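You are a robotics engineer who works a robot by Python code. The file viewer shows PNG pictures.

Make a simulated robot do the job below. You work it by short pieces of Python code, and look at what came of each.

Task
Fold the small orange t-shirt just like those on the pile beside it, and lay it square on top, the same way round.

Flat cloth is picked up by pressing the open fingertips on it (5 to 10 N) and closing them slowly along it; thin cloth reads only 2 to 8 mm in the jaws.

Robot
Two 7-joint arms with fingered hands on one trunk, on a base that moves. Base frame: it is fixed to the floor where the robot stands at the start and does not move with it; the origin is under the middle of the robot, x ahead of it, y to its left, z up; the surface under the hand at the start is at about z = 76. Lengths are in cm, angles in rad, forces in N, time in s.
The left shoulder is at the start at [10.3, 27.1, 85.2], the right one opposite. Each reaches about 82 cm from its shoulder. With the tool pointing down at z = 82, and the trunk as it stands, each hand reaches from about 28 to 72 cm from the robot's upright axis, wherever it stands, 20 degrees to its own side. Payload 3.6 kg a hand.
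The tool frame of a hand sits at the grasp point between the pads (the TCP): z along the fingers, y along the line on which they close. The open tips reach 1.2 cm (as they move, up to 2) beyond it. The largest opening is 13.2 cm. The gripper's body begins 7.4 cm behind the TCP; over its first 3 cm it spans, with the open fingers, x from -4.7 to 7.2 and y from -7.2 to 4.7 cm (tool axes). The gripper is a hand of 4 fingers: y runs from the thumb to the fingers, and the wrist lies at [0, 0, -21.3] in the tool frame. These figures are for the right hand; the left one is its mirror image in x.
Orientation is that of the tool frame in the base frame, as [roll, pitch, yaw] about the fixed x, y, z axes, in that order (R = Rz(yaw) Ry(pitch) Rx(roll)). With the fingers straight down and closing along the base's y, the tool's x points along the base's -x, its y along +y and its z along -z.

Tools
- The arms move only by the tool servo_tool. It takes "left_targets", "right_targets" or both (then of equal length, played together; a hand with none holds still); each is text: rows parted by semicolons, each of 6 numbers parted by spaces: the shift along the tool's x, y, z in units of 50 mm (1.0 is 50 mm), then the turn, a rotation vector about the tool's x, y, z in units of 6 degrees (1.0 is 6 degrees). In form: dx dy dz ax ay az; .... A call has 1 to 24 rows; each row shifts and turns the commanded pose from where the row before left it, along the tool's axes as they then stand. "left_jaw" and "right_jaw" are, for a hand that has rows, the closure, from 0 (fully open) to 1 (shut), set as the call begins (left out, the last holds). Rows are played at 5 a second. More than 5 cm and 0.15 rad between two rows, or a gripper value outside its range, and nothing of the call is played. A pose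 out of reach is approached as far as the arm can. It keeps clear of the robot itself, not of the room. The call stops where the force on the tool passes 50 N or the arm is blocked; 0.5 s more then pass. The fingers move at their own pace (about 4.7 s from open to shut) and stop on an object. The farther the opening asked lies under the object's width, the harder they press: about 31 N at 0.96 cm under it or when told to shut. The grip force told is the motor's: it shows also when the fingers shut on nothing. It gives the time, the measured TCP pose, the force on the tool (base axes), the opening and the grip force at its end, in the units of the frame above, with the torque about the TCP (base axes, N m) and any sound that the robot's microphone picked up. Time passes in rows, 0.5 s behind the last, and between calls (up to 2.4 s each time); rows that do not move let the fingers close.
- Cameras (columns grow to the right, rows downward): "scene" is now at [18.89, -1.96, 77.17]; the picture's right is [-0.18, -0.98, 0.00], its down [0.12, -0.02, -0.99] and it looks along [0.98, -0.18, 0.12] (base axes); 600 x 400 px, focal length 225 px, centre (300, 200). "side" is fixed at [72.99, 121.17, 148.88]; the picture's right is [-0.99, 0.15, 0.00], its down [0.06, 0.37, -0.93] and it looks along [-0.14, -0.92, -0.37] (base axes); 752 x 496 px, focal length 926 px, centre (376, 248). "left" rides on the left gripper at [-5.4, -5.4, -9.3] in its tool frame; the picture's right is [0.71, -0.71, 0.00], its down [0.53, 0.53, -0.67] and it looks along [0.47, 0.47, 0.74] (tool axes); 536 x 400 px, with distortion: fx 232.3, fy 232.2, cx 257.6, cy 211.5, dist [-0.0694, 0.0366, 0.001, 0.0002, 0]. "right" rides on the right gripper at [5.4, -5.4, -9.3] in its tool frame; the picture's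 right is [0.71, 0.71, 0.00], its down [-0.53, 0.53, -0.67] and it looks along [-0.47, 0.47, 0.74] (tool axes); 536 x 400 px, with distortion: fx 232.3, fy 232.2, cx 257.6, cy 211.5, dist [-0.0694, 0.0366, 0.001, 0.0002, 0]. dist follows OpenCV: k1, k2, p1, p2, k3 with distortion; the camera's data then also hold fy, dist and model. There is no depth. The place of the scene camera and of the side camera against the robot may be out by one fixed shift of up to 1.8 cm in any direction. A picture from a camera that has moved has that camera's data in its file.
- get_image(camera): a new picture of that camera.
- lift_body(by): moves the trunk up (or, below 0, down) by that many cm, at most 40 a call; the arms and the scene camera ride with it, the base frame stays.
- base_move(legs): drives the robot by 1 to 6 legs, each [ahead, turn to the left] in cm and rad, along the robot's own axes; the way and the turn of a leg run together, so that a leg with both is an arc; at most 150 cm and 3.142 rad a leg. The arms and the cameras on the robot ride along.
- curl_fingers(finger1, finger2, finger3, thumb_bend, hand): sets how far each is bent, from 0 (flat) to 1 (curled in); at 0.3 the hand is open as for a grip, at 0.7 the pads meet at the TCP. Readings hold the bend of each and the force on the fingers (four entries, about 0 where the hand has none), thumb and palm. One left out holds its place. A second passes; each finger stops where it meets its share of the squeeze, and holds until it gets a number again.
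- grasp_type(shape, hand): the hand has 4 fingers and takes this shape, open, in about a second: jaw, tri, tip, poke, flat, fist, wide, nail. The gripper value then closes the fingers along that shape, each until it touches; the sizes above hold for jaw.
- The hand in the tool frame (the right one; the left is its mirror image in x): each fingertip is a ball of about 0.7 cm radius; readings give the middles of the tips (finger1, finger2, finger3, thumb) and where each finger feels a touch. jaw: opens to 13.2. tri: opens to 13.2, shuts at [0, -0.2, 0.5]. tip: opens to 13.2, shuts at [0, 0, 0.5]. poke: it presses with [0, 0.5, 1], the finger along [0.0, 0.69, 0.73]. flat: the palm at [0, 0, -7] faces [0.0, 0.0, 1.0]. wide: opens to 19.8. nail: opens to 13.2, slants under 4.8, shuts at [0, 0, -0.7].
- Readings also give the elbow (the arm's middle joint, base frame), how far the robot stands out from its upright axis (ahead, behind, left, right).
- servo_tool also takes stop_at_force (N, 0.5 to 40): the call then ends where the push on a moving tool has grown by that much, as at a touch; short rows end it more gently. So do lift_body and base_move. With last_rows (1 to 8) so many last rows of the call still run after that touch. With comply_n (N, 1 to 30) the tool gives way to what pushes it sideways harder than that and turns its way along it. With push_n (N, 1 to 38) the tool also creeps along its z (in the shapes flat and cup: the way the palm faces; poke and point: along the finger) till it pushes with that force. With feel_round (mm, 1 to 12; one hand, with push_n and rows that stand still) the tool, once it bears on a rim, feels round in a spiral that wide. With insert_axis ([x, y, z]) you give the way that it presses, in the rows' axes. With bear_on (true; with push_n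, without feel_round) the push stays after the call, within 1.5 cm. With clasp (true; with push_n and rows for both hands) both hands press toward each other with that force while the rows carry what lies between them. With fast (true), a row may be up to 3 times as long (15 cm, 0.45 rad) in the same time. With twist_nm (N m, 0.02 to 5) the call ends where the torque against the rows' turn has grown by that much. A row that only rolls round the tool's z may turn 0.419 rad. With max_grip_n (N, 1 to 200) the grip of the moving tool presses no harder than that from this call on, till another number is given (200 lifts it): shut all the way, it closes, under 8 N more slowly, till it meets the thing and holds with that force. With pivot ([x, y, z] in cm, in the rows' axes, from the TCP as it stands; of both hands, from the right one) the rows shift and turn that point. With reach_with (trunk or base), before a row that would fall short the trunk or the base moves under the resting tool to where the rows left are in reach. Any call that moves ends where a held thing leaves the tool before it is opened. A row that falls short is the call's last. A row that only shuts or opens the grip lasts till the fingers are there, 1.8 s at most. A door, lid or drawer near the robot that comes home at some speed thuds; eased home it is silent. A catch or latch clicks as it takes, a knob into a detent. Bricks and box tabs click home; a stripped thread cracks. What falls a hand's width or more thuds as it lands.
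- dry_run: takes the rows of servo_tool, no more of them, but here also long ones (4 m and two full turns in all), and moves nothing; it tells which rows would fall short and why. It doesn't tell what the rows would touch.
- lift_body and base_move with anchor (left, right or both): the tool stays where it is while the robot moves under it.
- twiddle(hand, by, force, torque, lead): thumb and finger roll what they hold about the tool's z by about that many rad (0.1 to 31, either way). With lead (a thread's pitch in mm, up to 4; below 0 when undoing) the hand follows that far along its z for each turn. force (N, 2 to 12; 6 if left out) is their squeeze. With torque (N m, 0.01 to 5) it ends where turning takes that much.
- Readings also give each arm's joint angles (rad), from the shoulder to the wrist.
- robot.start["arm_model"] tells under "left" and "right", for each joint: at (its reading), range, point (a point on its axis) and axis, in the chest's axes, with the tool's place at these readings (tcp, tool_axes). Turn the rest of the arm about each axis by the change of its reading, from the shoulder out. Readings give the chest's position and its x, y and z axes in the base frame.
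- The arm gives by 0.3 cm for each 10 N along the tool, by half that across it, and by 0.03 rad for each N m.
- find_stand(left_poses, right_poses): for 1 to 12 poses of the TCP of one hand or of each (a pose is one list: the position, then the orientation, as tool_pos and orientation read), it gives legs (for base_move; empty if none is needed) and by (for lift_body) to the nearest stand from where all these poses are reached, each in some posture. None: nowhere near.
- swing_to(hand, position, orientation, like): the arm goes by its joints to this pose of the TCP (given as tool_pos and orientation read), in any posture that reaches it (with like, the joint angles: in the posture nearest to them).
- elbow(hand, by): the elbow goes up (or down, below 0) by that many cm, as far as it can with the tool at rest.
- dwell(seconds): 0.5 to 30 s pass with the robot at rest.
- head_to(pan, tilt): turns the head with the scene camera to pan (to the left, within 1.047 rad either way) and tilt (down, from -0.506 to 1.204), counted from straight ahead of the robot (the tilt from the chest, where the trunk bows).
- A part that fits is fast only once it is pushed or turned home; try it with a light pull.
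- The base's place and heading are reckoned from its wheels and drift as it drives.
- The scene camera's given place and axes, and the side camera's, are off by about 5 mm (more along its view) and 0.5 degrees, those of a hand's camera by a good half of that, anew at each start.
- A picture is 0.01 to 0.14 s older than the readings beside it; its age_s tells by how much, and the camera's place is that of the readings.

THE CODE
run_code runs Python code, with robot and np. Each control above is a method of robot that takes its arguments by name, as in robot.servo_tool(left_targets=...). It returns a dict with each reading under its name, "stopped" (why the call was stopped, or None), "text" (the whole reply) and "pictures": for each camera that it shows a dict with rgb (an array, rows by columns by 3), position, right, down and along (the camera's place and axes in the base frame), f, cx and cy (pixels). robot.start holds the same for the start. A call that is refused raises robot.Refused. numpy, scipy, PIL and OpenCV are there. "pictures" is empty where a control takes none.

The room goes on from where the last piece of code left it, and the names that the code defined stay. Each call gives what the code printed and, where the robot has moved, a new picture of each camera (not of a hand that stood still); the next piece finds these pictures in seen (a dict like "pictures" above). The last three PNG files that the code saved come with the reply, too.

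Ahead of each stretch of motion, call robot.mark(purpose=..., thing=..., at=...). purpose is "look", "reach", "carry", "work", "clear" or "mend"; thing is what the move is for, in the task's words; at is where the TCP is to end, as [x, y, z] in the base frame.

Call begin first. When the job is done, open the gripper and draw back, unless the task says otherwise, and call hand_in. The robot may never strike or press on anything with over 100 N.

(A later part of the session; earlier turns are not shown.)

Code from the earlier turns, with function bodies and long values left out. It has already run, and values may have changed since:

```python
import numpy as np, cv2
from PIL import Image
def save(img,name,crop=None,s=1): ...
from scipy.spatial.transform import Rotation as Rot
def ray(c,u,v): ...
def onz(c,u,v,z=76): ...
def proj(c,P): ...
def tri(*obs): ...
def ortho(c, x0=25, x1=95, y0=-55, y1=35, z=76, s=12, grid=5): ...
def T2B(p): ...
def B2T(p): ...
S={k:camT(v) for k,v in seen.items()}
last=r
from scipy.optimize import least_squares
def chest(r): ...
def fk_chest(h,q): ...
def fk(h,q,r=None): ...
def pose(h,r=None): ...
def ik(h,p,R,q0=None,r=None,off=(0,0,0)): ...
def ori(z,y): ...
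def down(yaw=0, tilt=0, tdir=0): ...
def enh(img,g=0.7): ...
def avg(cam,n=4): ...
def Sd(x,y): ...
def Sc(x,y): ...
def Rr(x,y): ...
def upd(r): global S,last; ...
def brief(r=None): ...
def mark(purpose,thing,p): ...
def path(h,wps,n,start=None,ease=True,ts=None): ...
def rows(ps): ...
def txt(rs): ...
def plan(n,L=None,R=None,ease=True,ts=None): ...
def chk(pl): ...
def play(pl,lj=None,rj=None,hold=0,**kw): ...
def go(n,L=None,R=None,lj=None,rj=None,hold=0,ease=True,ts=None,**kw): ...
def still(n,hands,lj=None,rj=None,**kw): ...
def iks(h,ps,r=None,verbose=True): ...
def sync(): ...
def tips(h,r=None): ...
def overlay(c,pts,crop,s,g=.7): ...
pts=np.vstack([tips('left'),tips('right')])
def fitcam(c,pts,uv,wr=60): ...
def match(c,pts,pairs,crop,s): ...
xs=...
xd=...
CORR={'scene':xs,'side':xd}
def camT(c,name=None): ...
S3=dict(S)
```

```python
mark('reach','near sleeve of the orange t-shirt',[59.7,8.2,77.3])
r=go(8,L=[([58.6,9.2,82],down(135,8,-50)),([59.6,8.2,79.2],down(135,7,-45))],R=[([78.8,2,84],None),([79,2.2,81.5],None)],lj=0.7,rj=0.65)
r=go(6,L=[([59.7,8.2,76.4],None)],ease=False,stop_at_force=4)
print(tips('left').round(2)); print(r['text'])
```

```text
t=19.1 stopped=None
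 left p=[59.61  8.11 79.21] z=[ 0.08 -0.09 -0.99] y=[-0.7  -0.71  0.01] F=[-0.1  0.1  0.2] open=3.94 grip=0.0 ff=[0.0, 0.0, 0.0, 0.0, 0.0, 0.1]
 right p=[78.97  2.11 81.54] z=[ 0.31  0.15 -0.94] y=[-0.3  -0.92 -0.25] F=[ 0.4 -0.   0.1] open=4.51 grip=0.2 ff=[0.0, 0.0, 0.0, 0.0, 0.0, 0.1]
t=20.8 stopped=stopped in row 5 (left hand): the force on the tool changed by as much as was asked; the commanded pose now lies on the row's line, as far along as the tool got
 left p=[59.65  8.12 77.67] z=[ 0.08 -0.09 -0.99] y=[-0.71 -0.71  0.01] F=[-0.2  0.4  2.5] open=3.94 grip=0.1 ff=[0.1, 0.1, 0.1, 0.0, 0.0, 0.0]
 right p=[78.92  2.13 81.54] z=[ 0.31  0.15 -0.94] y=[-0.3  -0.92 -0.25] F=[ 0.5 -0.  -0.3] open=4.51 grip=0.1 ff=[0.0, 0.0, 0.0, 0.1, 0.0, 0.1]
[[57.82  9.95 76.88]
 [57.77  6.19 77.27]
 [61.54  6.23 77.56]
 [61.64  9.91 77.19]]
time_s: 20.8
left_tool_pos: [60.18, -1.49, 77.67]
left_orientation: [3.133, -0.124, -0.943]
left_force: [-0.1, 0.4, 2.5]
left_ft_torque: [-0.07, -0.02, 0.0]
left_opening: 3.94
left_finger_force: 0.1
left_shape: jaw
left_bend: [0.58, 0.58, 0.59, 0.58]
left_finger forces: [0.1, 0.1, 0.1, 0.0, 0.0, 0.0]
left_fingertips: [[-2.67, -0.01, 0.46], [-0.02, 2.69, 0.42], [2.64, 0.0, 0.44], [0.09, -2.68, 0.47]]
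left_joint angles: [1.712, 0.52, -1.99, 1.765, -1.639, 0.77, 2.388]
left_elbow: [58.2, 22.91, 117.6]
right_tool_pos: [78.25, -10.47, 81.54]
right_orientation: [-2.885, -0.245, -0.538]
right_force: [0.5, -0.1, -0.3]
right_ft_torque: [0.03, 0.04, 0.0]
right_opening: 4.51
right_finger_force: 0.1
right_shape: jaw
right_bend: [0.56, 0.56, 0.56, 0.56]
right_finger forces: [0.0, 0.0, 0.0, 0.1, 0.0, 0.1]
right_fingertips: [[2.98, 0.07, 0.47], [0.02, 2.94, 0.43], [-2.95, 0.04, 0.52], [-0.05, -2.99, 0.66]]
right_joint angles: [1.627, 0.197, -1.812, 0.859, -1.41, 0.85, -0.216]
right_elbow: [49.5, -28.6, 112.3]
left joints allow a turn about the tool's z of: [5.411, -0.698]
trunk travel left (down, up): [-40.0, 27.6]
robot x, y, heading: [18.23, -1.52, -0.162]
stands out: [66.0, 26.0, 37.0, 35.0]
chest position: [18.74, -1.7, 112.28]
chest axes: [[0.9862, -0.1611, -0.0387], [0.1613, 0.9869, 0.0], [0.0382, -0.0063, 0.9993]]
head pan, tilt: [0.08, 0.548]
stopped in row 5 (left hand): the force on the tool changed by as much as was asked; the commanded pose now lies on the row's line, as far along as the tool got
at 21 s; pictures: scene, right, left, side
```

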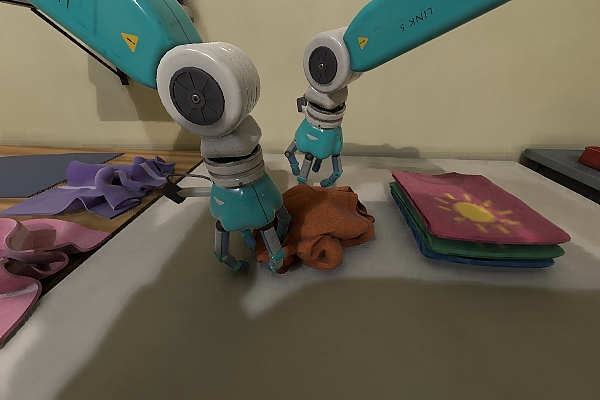

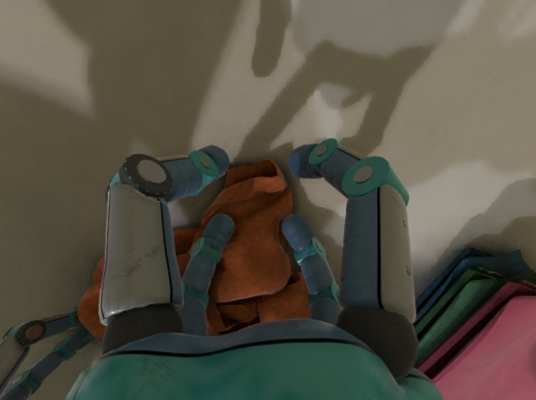

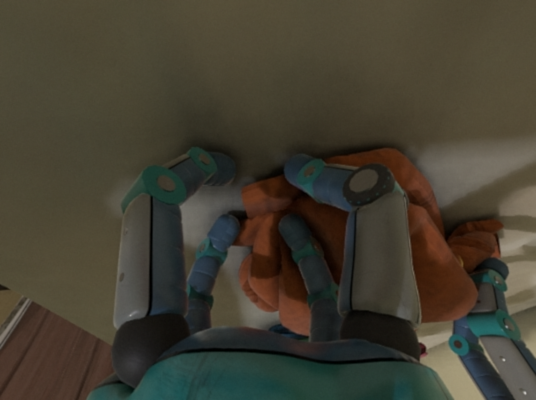

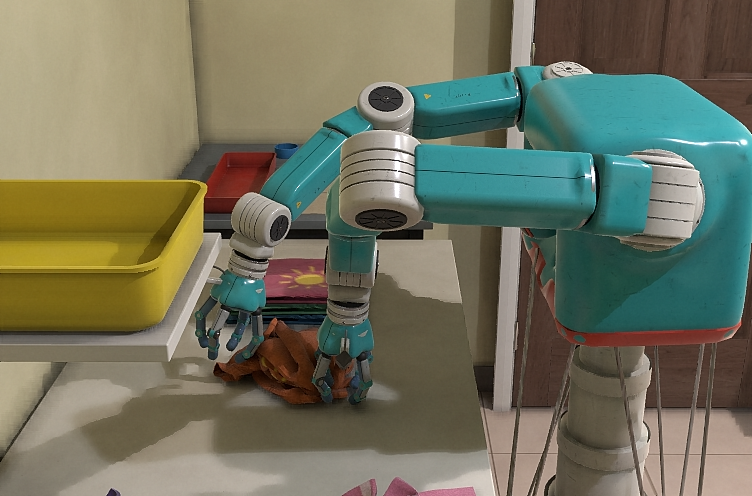

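```python
mark('reach','far sleeve of the orange t-shirt',[78.8,2.2,77.8])
r=go(10,R=[([78.7,2.3,76.8],down(160,17,25))],ease=False,stop_at_force=4)
print(tips('right').round(2))
mark('work','pinch both sleeves of the orange t-shirt',pose('right')[0])
r=still(12,('left','right'),lj=1,rj=1,push_n=5)
print(r['left_fingertips'],r['right_fingertips'])
```

```text
t=23.1 stopped=stopped in row 8 (right hand): the force on the tool changed by as much as was asked; the commanded pose now lies on the row's line, as far along as the tool got
 left p=[59.67  8.18 77.72] z=[ 0.08 -0.09 -0.99] y=[-0.7  -0.71  0.01] F=[-0.4  0.5  1.6] open=3.96 grip=0.0 ff=[0.1, 0.0, 0.1, 0.0, 0.0, 0.1]
 right p=[78.8   2.3  78.78] z=[ 0.28  0.13 -0.95] y=[-0.31 -0.93 -0.22] F=[0.7 0.  1.6] open=4.49 grip=0.0 ff=[0.1, 0.0, 0.0, 0.1, 0.1, 0.0]
[[81.62  1.24 78.97]
 [78.03 -0.37 77.73]
 [76.27  3.42 77.66]
 [79.86  5.18 78.8 ]]
t=30.5 stopped=None
 left p=[59.65  8.08 77.73] z=[ 0.08 -0.09 -0.99] y=[-0.7  -0.71  0.01] F=[-0.7 -0.1  4.6] open=0.00 grip=30.1 ff=[0.0, 0.1, 0.0, 0.1, 0.0, 0.1]
 right p=[78.84  2.35 78.56] z=[ 0.28  0.13 -0.95] y=[-0.31 -0.93 -0.22] F=[0.  0.4 2.6] open=0.00 grip=30.5 ff=[0.0, 0.1, 0.0, 0.0, 0.0, 0.1]
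[[-0.36, -0.01, 0.89], [-0.07, 0.62, 0.89], [0.38, 0.02, 0.74], [-0.05, -0.56, 0.65]] [[0.64, 0.0, 0.95], [0.05, 0.5, 0.94], [-0.58, 0.01, 0.85], [-0.07, -0.33, 0.75]]
at 31 s; pictures: scene, right, left, side
```

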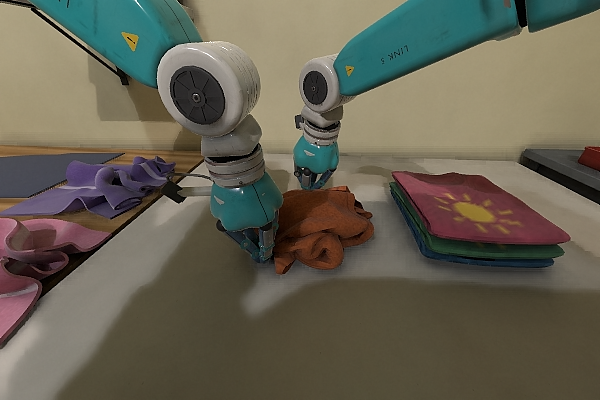

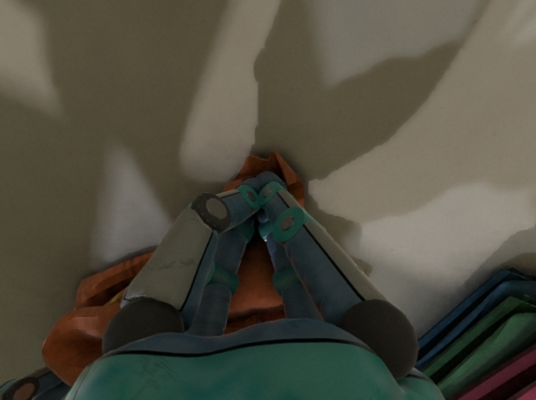

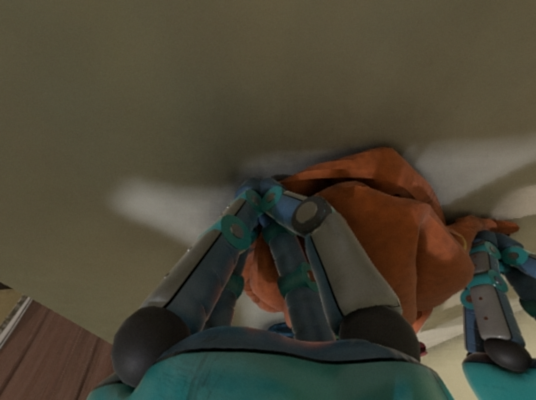

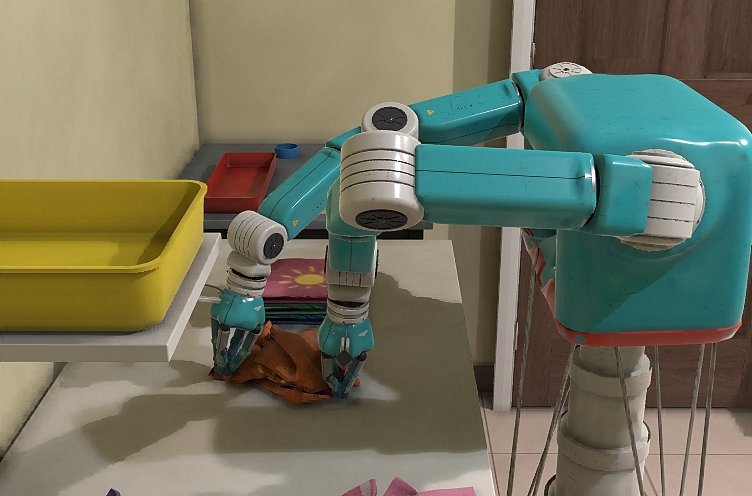

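```python
mark('work','lift the orange t-shirt by its sleeves',[77,4,87])
r=go(8,L=[([59,9,81],None),([58,12,87],None)],R=[([78.6,2.5,82],None),([78,4,87],None)])
```

```text
t=32.9 stopped=None
 left p=[58.05 12.04 86.72] z=[ 0.08 -0.09 -0.99] y=[-0.71 -0.71  0.01] F=[ 0.2  0.1 -0.4] open=0.00 grip=3.3 ff=[0.1, 0.0, 0.0, 0.0, 0.1, 0.0]
 right p=[78.08  3.95 86.81] z=[ 0.27  0.13 -0.95] y=[-0.31 -0.93 -0.22] F=[ 0.7  0.  -0.2] open=0.00 grip=2.9 ff=[0.0, 0.1, 0.1, 0.0, 0.0, 0.1]
at 33 s; pictures: scene, right, left, side
```

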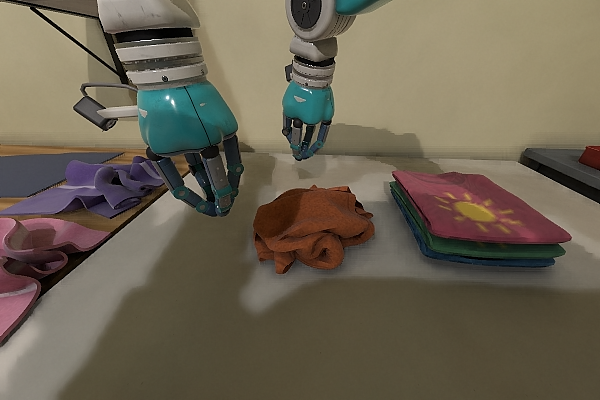

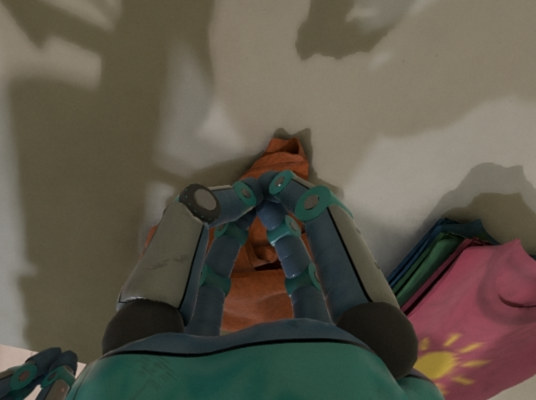

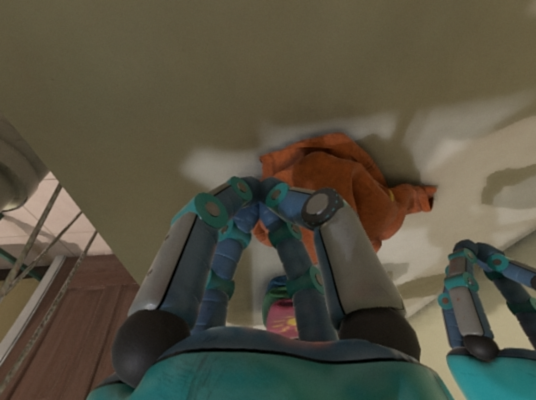

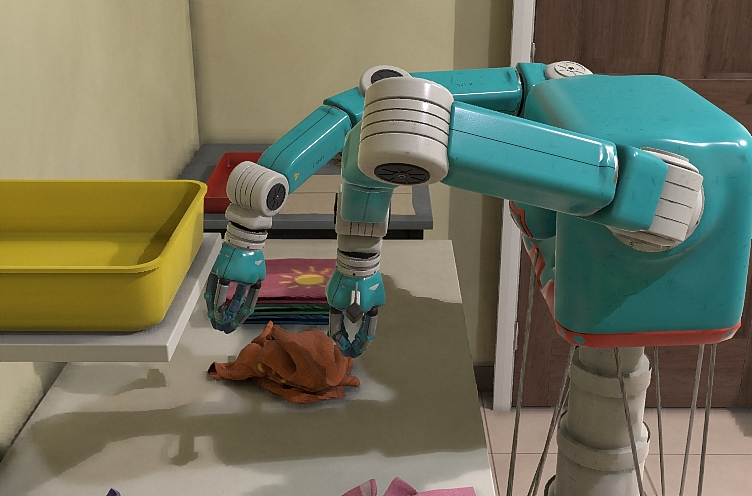

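```python
sync()
save(enh(S['right']['rgb']),'a.png',(145,120,345,340),4)
save(enh(S['left']['rgb']),'b.png',(235,110,455,270),5)
save(enh(avg('side')['rgb']),'c.png',(195,305,370,415),6)
for t in (0,5,10):
  for p in ([78,2,77.5],[76,2,77.5],[74,2,77.5]):
    print(t,p,ik('right',np.array(p),down(160,t,25))[1].__round__(2),ik('left',np.array(p),down(135,t,-25))[1].__round__(2))
```

```text
0 [78, 2, 77.5] 2.57 2.09
0 [76, 2, 77.5] 1.36 0.87
0 [74, 2, 77.5] 0.17 0.0
5 [78, 2, 77.5] 1.34 0.85
5 [76, 2, 77.5] 0.12 0.0
5 [74, 2, 77.5] 0.0 0.0
10 [78, 2, 77.5] 0.12 0.0
10 [76, 2, 77.5] 0.0 0.0
10 [74, 2, 77.5] 0.0 0.0
at 33 s; pictures: a.png, b.png, c.png
```

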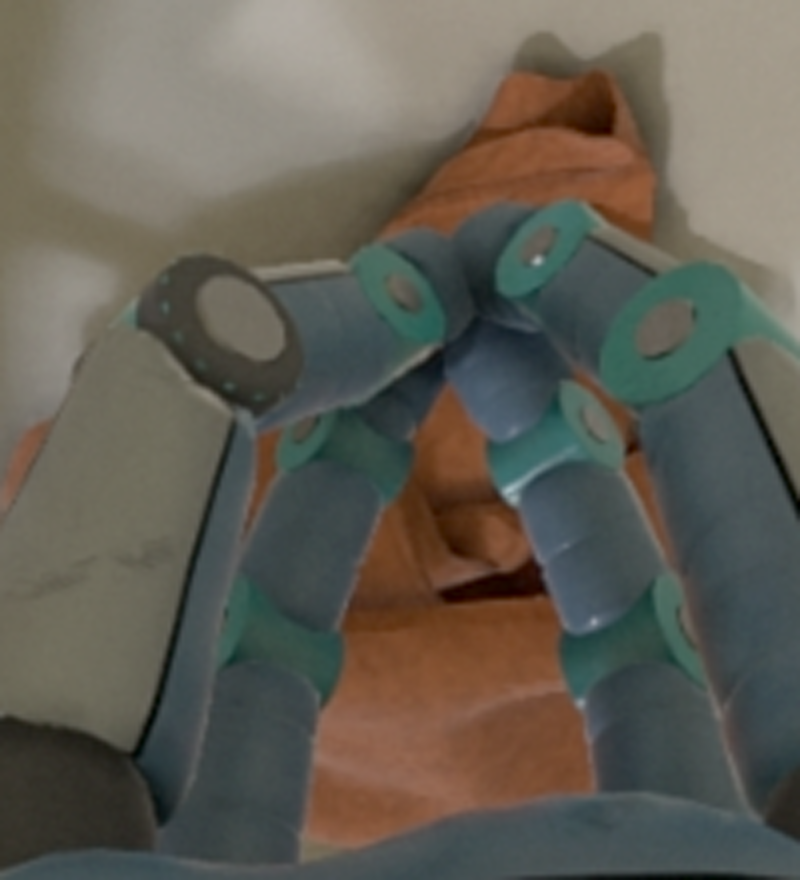

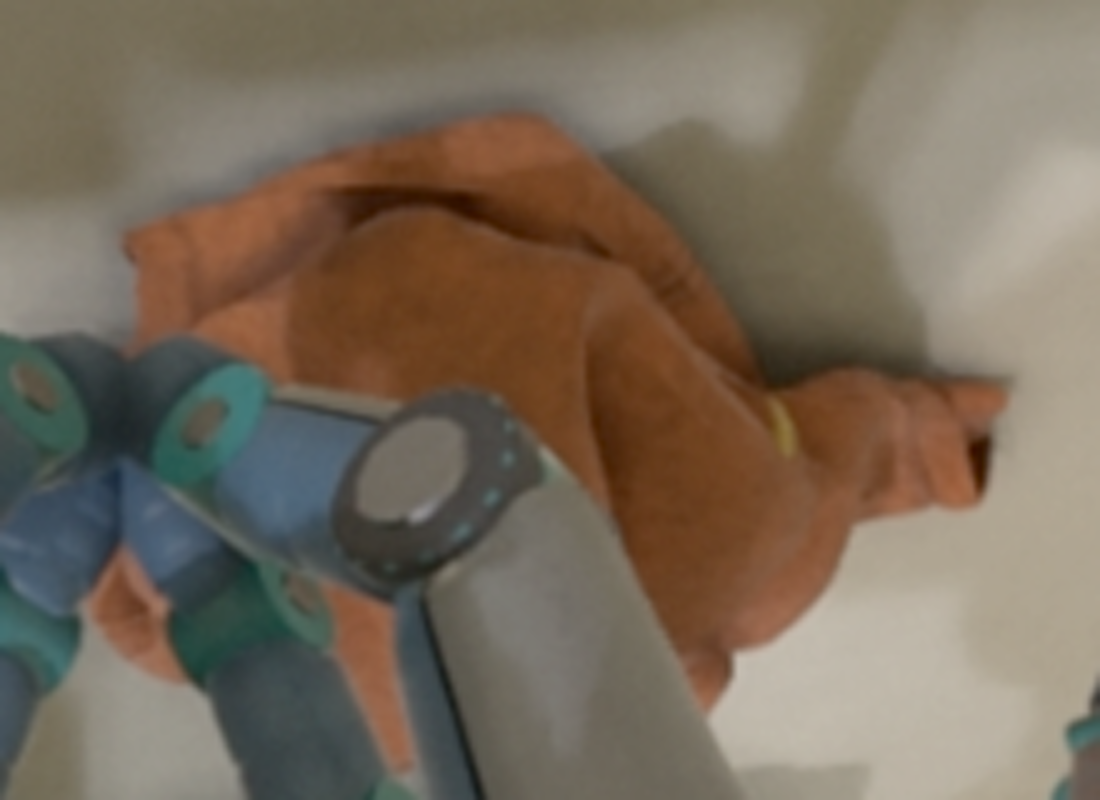

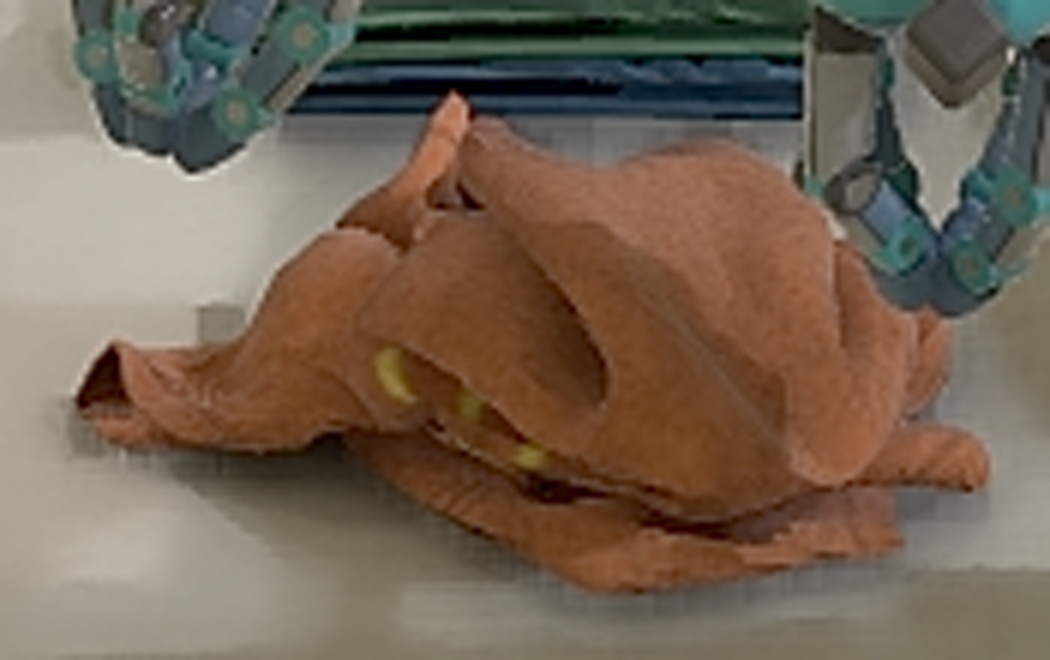

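```python
mark('mend','far sleeve of the orange t-shirt',[78,2,83])
r=upd(robot.base_move(legs=[[4.5,0]],anchor='both')); brief(); print(r['robot x, y, heading'])
pl=plan(12,L=[([57,22,94],down(135,5,-60))],R=[([78.2,2.8,86],down(145,6,25)),([78,2.2,83.5],down(135))])
chk(pl)
r=play(pl,lj=0.45,rj=0.35)
```

```text
t=35.1 stopped=None
 left p=[58.05 12.02 86.71] z=[ 0.08 -0.09 -0.99] y=[-0.71 -0.71  0.01] F=[ 0.4  0.2 -0.1] open=0.05 grip=2.8 ff=[0.1, 0.0, 0.0, 0.0, 0.0, 0.1]
 right p=[78.03  3.94 86.84] z=[ 0.28  0.13 -0.95] y=[-0.31 -0.93 -0.22] F=[0.7 0.4 0. ] open=0.00 grip=3.0 ff=[0.0, 0.0, 0.1, 0.0, 0.0, 0.0]
[22.33, -2.42, -0.164]
left n 12 max step cm 1.29 rad 0.004
right n 12 max step cm 0.63 rad 0.056
every row is in reach
left fingertips at the last pose, as now bent (base frame): [[59.4, 13.2, 93.3], [59.1, 12.2, 93.4], [60.2, 12.1, 93.4], [60.4, 13.0, 93.5]]
right fingertips at the last pose, as now bent (base frame): [[77.8, -10.9, 82.8], [76.8, -10.6, 82.9], [76.9, -9.6, 82.8], [77.7, -9.9, 83.1]]
t=38.0 stopped=None
 left p=[56.94 22.   94.05] z=[ 0.05 -0.08 -1.  ] y=[-0.71 -0.71  0.02] F=[ 0.1  0.2 -0.5] open=7.30 grip=0.1 ff=[0.0, 0.0, 0.0, 0.1, 0.0, 0.1]
 right p=[78.02  2.21 83.48] z=[ 0.  0. -1.] y=[-0.71 -0.71 -0.  ] F=[ 0.3  0.4 -0.2] open=8.74 grip=0.1 ff=[0.0, 0.1, 0.0, 0.1, 0.0, 0.1]
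at 38 s; pictures: scene, right, left, side
```

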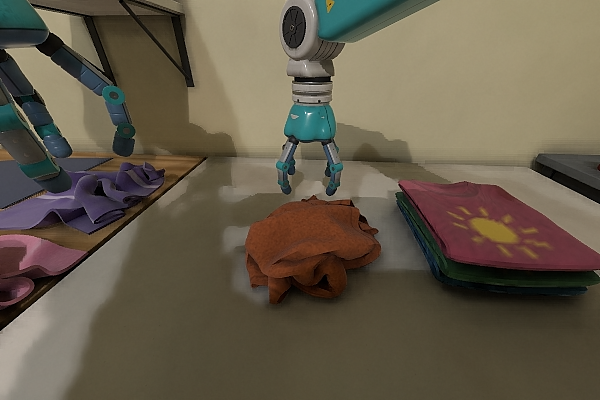

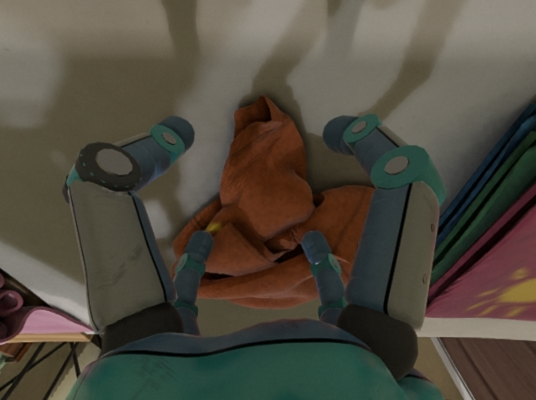

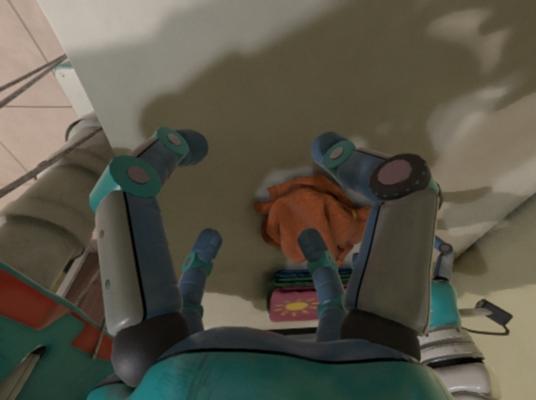

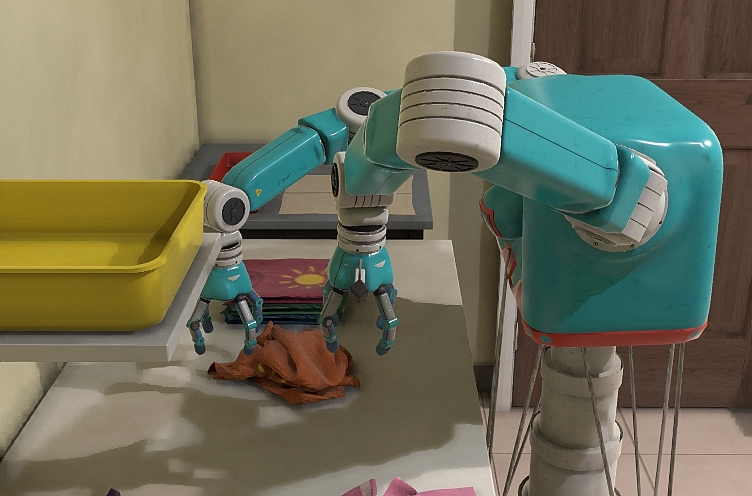

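```python
sync()
def omap(c,x0,x1,y0,y1,z,s,pts=(),grid=2,g=.7):
    im=enh(ortho(c,x0,x1,y0,y1,z=z,s=s,grid=grid),g).copy()
    for p in pts: cv2.circle(im,(int((y1-p[1])*s),int((x1-p[0])*s)),int(.7*s),(255,255,0),2)
    return im
Image.fromarray(omap(S['right'],66,86,-8,12,77,40,tips('right'))).save('a.png')
print(tips('right').round(1))
```

```text
[[81.5 -1.3 83. ]
 [74.4 -1.3 83. ]
 [74.5  5.8 82.9]
 [81.5  5.8 83. ]]
at 38 s; pictures: a.png
```

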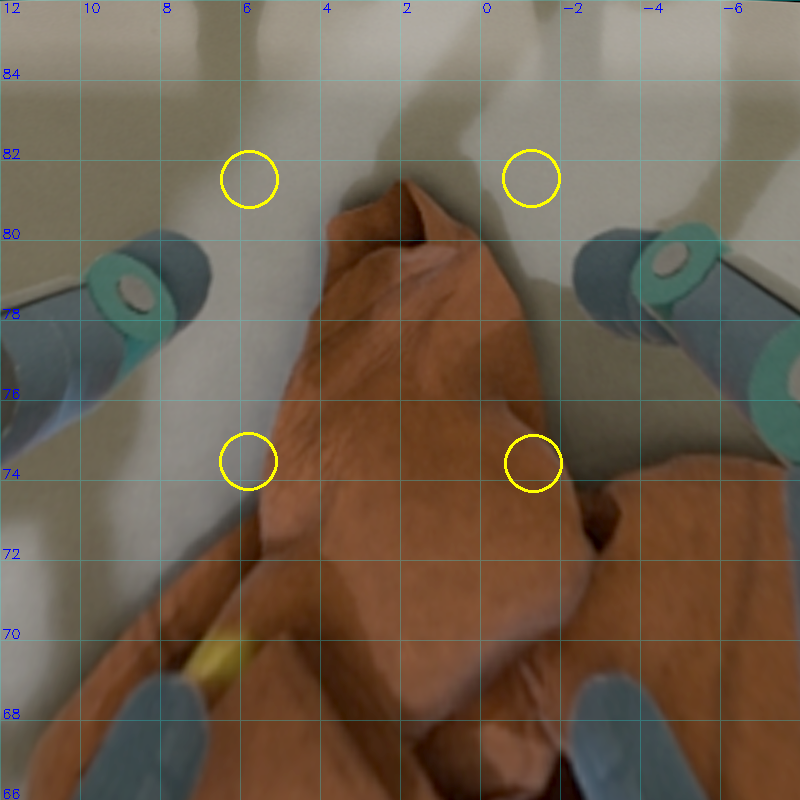

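```python
mark('mend','far sleeve of the orange t-shirt',[77.8,1.6,77.4])
r=go(8,R=[([77.8,1.6,80.5],None),([77.8,1.6,76.6],None)],ease=False,stop_at_force=4)
print(tips('right').round(2))
r=still(20,('right',),rj=1,push_n=7,max_grip_n=7)
print(r['right_fingertips']); print(r['text'][-600:])
```

```text
t=41.2 stopped=stopped in row 8 (right hand): the force on the tool changed by as much as was asked; the commanded pose now lies on the row's line, as far along as the tool got
 left p=[56.92 22.   94.03] z=[ 0.05 -0.08 -1.  ] y=[-0.71 -0.71  0.02] F=[ 0.2 -0.1 -0.3] open=7.30 grip=0.1 ff=[0.0, 0.1, 0.0, 0.0, 0.1, 0.0]
 right p=[77.75  1.51 77.87] z=[-0.  0. -1.] y=[-0.71 -0.71 -0.  ] F=[ 0.4 -0.   1.1] open=8.69 grip=0.1 ff=[0.0, 0.0, 0.1, 0.1, 0.0, 0.1]
[[81.26 -2.   77.39]
 [74.15 -2.05 77.36]
 [74.25  5.14 77.35]
 [81.25  5.06 77.41]]
t=48.9 stopped=None
 left p=[56.9  22.   94.06] z=[ 0.05 -0.08 -1.  ] y=[-0.71 -0.71  0.02] F=[ 0.3  0.1 -0.5] open=7.30 grip=0.1 ff=[0.0, 0.0, 0.1, 0.0, 0.0, 0.0]
 right p=[77.85  1.63 77.77] z=[ 0.  0. -1.] y=[-0.71 -0.71 -0.01] F=[-0.3 -0.8  6.7] open=0.89 grip=7.8 ff=[2.5, 0.0, 0.0, 0.1, 0.1, 0.0]
[[1.22, -0.01, 0.64], [-0.03, 1.6, 0.56], [-0.92, 0.01, 0.53], [0.01, -1.0, 0.6]]
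ight_fingertips: [[1.22, -0.01, 0.64], [-0.03, 1.6, 0.56], [-0.92, 0.01, 0.53], [0.01, -1.0, 0.6]]
right_touch: [[1.13, 0.09, 1.29], -, -, -]
right_joint angles: [1.546, -0.009, -1.775, 0.49, -1.215, 1.216, -0.033]
right_elbow: [52.69, -23.89, 108.11]
right joints allow a turn about the tool's z of: [2.967, -2.967]
trunk travel left (down, up): [-39.9, 27.6]
robot x, y, heading: [22.33, -2.42, -0.164]
stands out: [66.0, 26.0, 54.0, 36.0]
chest position: [23.16, -2.45, 112.2]
chest axes: [[0.9861, -0.1615, -0.0386], [0.1616, 0.9869, 0.0], [0.0381, -0.0063, 0.9993]]
head pan, tilt: [0.08, 0.548]
at 49 s; pictures: scene, right, side
```

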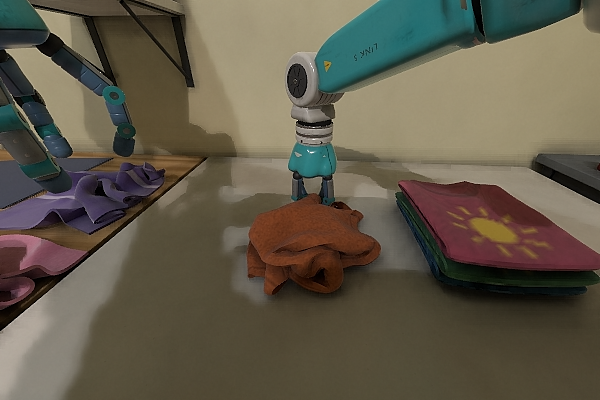

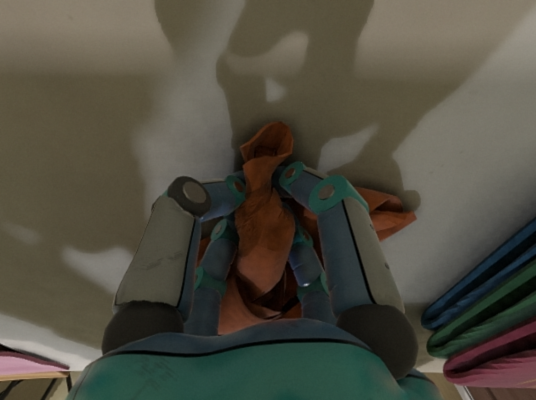

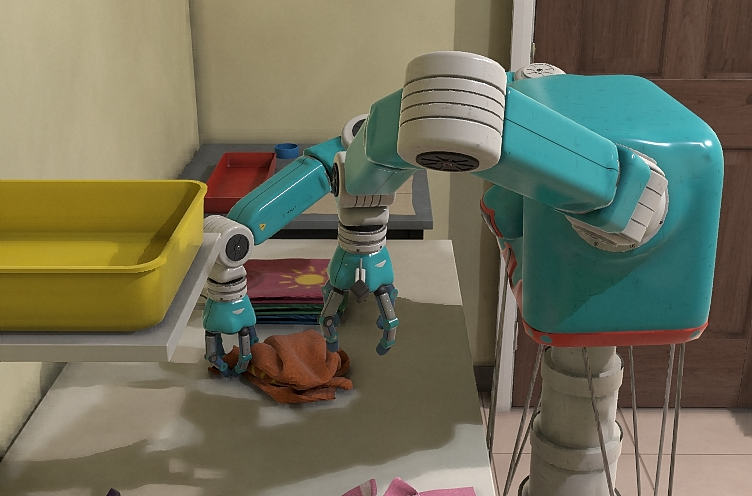

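```python
mark('work','lift the orange t-shirt by its sleeve',[74,2,96])
r=still(3,('right',),rj=1,max_grip_n=25)
print(r['right_fingertips'])
r=go(12,R=[([77.8,1.6,82],None),([75,2,96],down(135,10,25))])
print(r['right_fingertips'])
```

```text
t=49.6 stopped=None
 left p=[56.91 22.   94.06] z=[ 0.05 -0.08 -1.  ] y=[-0.71 -0.71  0.02] F=[ 0.2  0.  -0.3] open=7.30 grip=0.1 ff=[0.1, 0.0, 0.0, 0.1, 0.0, 0.0]
 right p=[77.87  1.62 77.69] z=[ 0.  0. -1.] y=[-0.71 -0.71 -0.01] F=[1.6 0.6 6.3] open=0.96 grip=25.1 ff=[1.2, 0.1, 0.0, 0.0, 0.0, 0.0]
[[1.13, 0.06, 0.54], [-0.03, 1.31, 0.24], [-0.74, -0.01, 0.33], [-0.03, -0.71, 0.49]]
t=52.5 stopped=None
 left p=[56.96 22.   94.03] z=[ 0.05 -0.08 -1.  ] y=[-0.71 -0.71  0.02] F=[ 0.1  0.2 -0.2] open=7.30 grip=0.2 ff=[0.1, 0.0, 0.0, 0.0, 0.0, 0.0]
 right p=[74.98  2.12 95.7 ] z=[ 0.15  0.07 -0.99] y=[-0.69 -0.7  -0.15] F=[ 0.6  0.2 -0.9] open=0.96 grip=25.0 ff=[0.0, 0.0, 0.0, 0.0, 0.0, 0.0]
[[1.13, 0.06, 0.54], [-0.03, 1.31, 0.24], [-0.74, -0.01, 0.33], [0.0, -0.78, 0.51]]
at 53 s; pictures: scene, right, side
```

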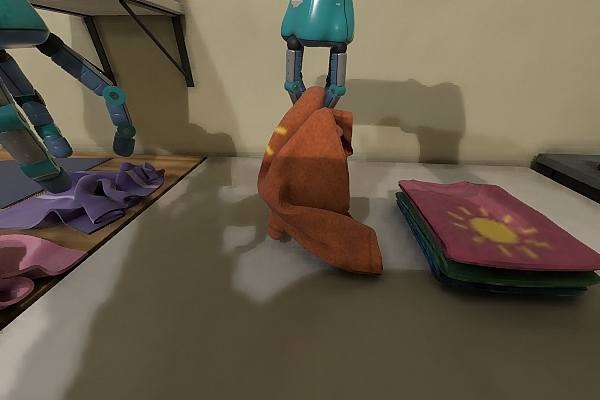

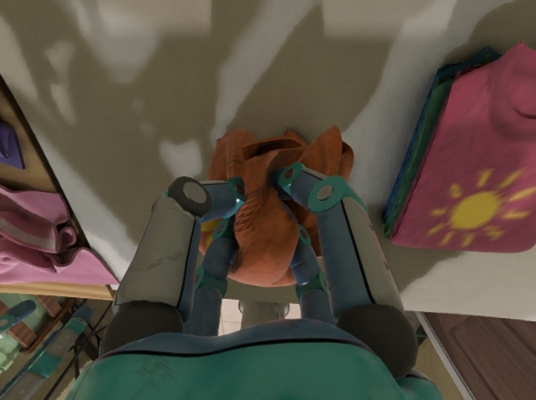

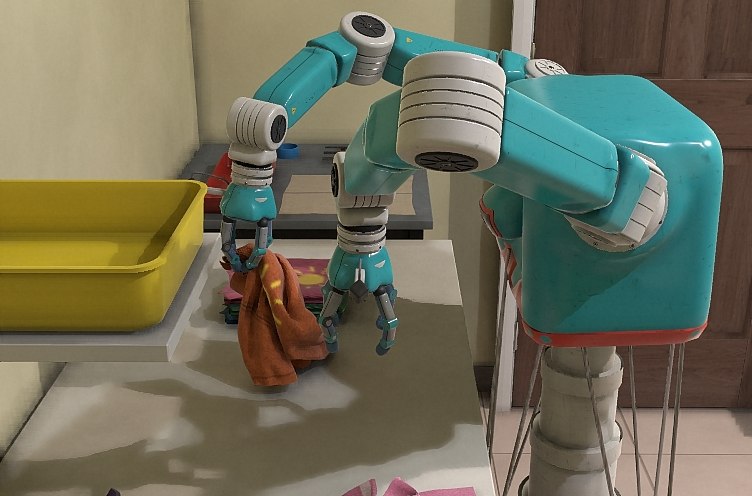

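```python
mark('work','lift the orange t-shirt by its sleeve',[72,2,122])
pl=plan(16,R=[([72,2,122],down(120,45,35))]); chk(pl)
r=play(pl)
r=upd(robot.head_to(pan=0.05,tilt=0.1))
```

```text
right n 16 max step cm 2.07 rad 0.053
every row is in reach
right fingertips at the last pose, as now bent (base frame): [[71.9, -10.4, 121.5], [70.5, -9.7, 120.8], [71.2, -8.7, 121.7], [72.0, -9.2, 122.2]]
t=57.1 stopped=None
 left p=[56.95 22.   94.03] z=[ 0.05 -0.08 -1.  ] y=[-0.71 -0.71  0.02] F=[ 0.1  0.1 -0.2] open=7.30 grip=0.0 ff=[0.1, 0.0, 0.0, 0.0, 0.0, 0.0]
 right p=[ 71.8    1.93 121.87] z=[ 0.59  0.4  -0.7 ] y=[-0.62 -0.33 -0.71] F=[ 1.1  0.3 -0.9] open=0.94 grip=25.1 ff=[0.0, 0.0, 0.1, 0.1, 0.0, 0.0]
at 59 s; pictures: scene, right, side
```

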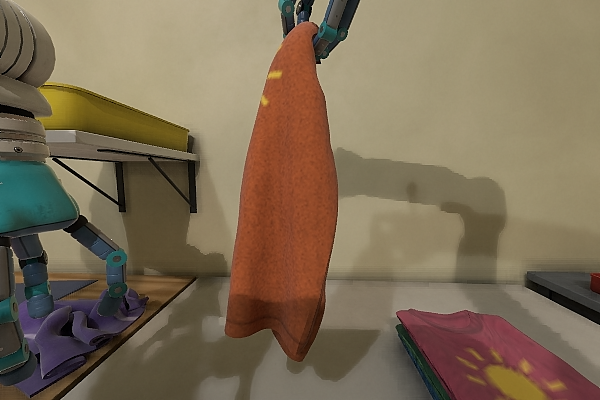

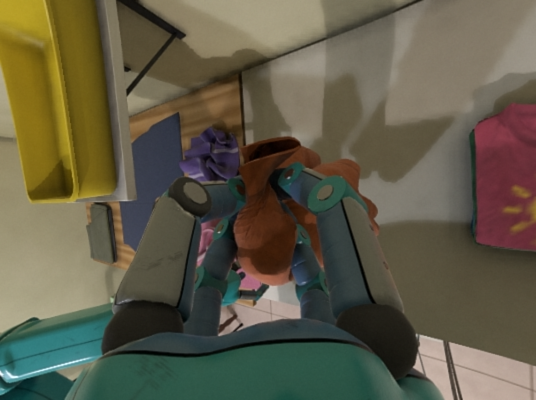

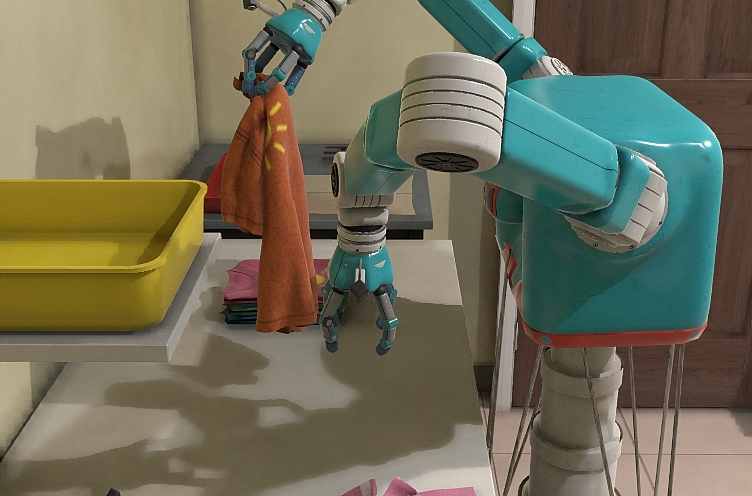

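```python
sync()
save(enh(avg('side')['rgb']),'a.png',(200,50,350,345),4)
save(enh(avg('scene')['rgb']),'b.png',(200,0,380,380),3)
save(enh(avg('right')['rgb']),'c.png',(200,120,400,300),5)
```

```text
at 63 s; pictures: a.png, b.png, c.png
```

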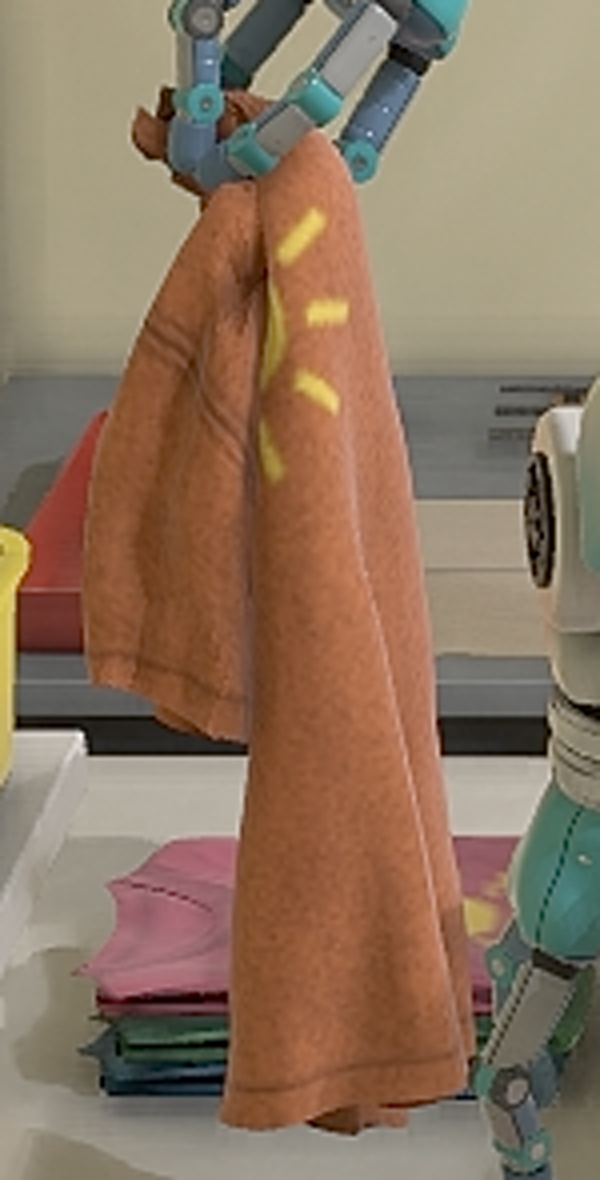

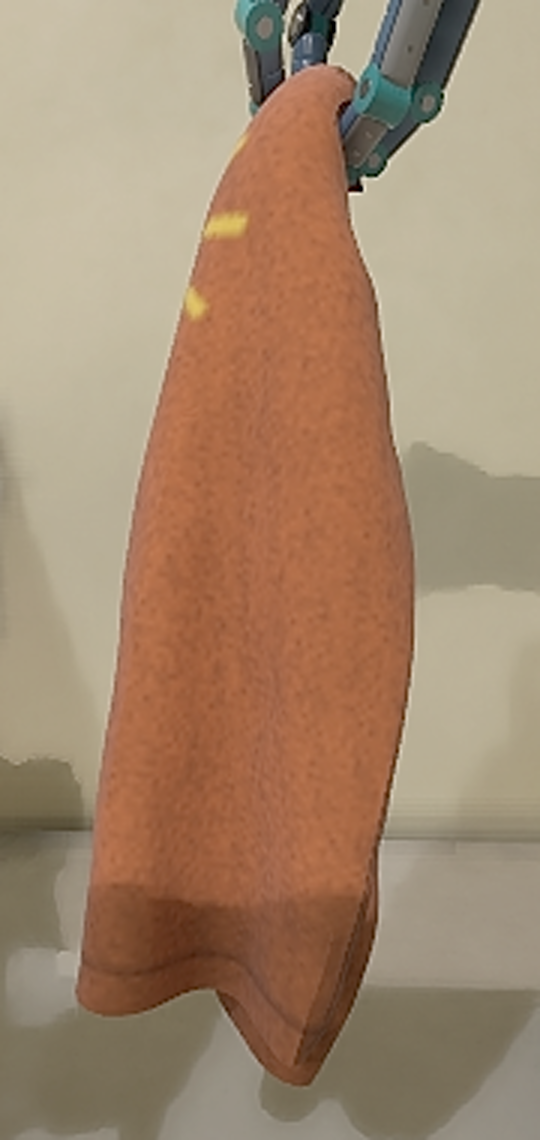

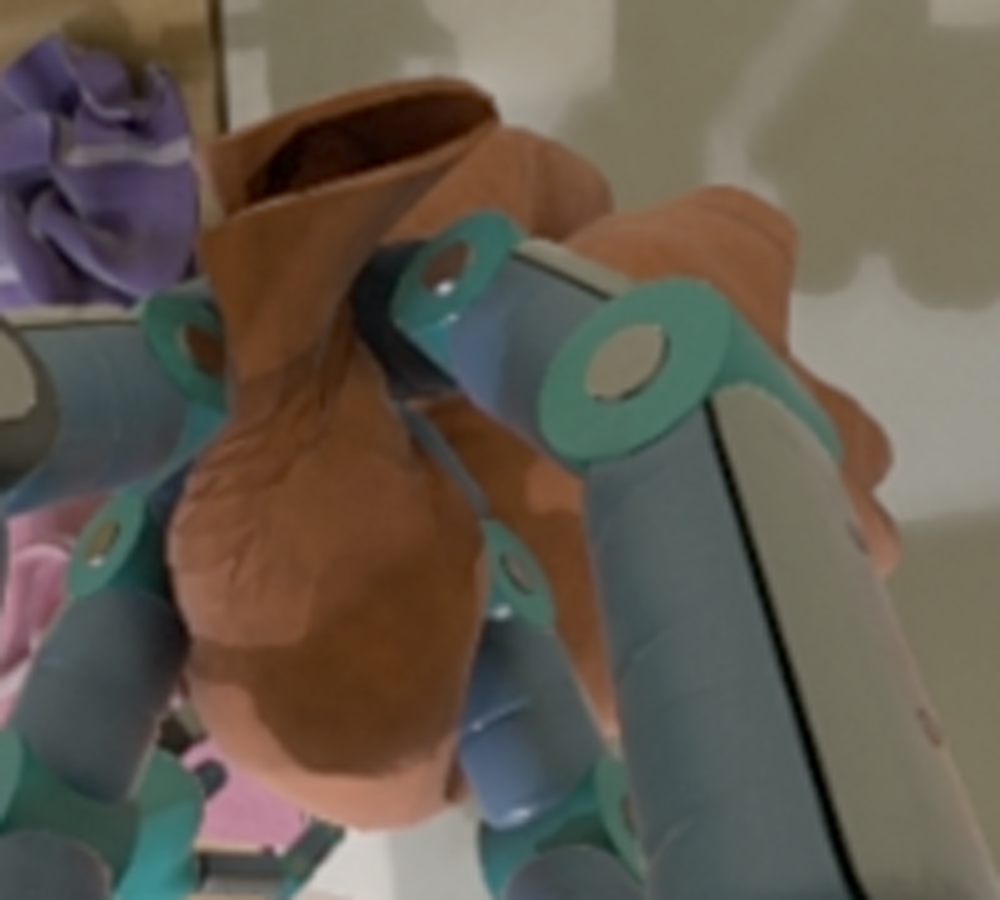

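```python
Rz=lambda a:Rot.from_euler('z',a,degrees=True).as_matrix()
mark('reach','hanging sleeve of the orange t-shirt',[62,22,100])
pl=plan(16,R=[([65,0,124],down(195,40,85))],L=[([60,22,99],down(150,70,-65))]); chk(pl)
iks('left',pl['left'][::2]);iks('right',pl['right'][::2])
```

```text
left n 16 max step cm 0.46 rad 0.091
right n 16 max step cm 0.58 rad 0.096
every row is in reach
left fingertips at the last pose, as now bent (base frame): [[60.1, 12.1, 95.4], [59.7, 9.9, 101.1], [65.7, 11.1, 102.2], [66.0, 13.5, 96.5]]
right fingertips at the last pose, as now bent (base frame): [[65.3, -10.0, 123.9], [64.4, -11.2, 123.0], [63.7, -10.2, 123.7], [64.1, -9.5, 124.2]]
left max err 0.00 q end [ 0.7   1.7  -0.98  2.38 -0.15  0.2   0.56]
right max err 0.00 q end [ 1.96  0.91 -1.13  1.58 -0.9   1.23 -0.61]
at 63 s; pictures: scene, side
```

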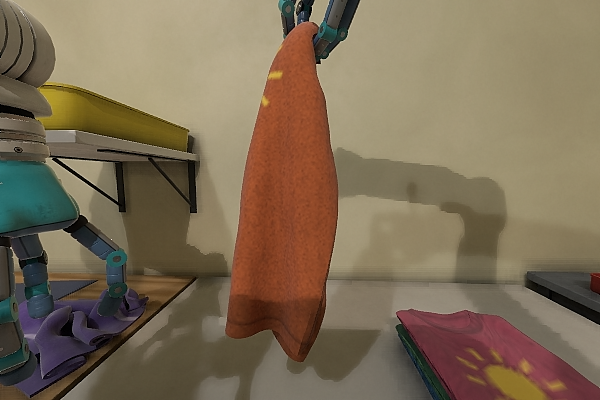

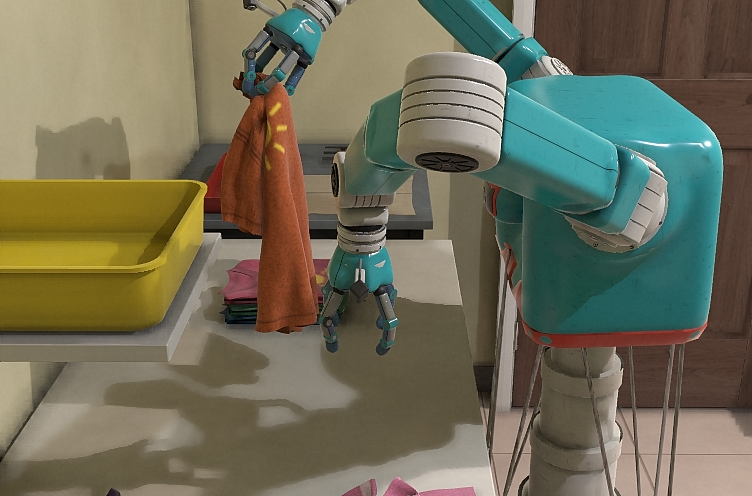

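```python
r=play(pl,hold=3)
print(B2T(r['left_elbow']).round(1))
```

```text
t=67.0 stopped=None
 left p=[60.03 22.02 99.  ] z=[ 0.39 -0.85 -0.34] y=[-0.66 -0.52  0.54] F=[ 0.1  0.  -0.5] open=7.30 grip=0.1 ff=[0.0, 0.0, 0.0, 0.0, 0.1, 0.0]
 right p=[6.4970e+01 4.0000e-02 1.2406e+02] z=[ 0.05  0.64 -0.76] y=[ 0.28 -0.74 -0.61] F=[ 0.6  0.2 -0.9] open=0.94 grip=24.9 ff=[0.0, 0.1, 0.1, 0.0, 0.0, 0.1]
[ 33.2  59.7 117.5]
at 67 s; pictures: scene, right, left, side
```

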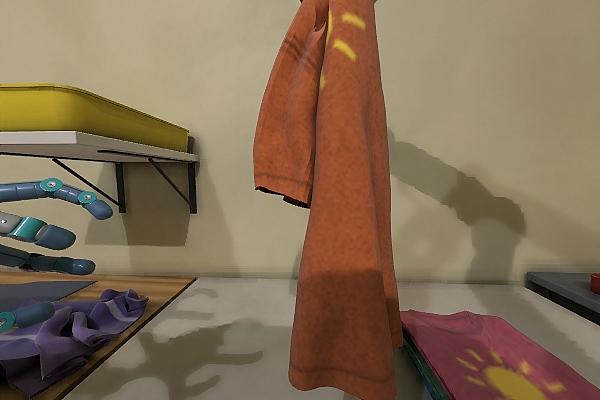

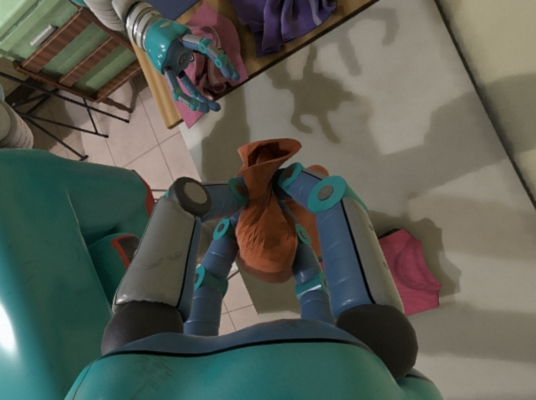

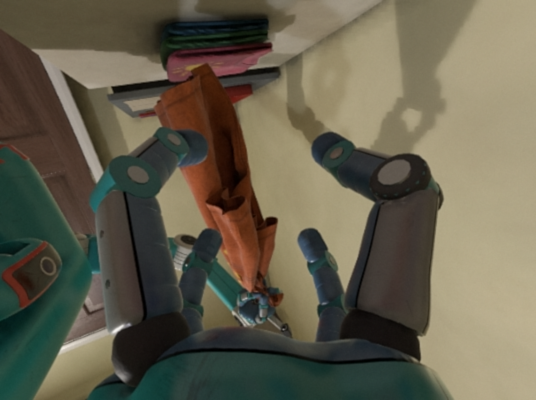

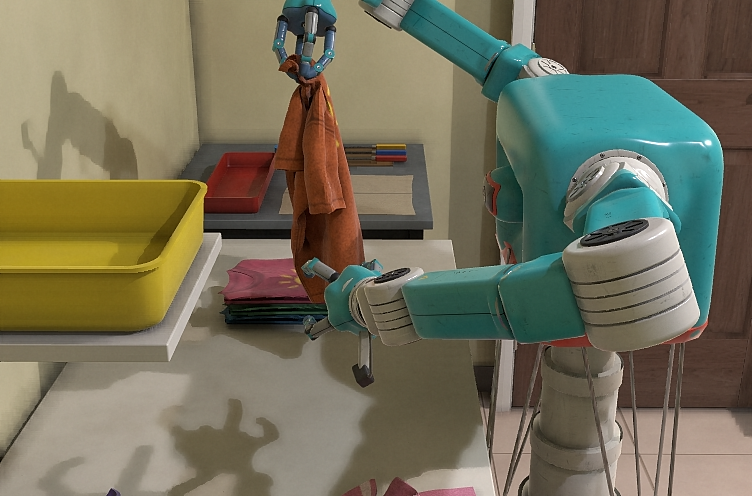

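```python
sync(); A={k:avg(k,3) for k in ('side','scene','left')}
save(enh(A['side']['rgb']),'a.png',(255,35,380,310),4)
save(enh(A['scene']['rgb']),'b.png',(230,0,420,400),3)
save(enh(A['left']['rgb'][::-1,::-1]),'c.png',(230,60,390,345),4)
```

```text
at 68 s; pictures: a.png, b.png, c.png
```

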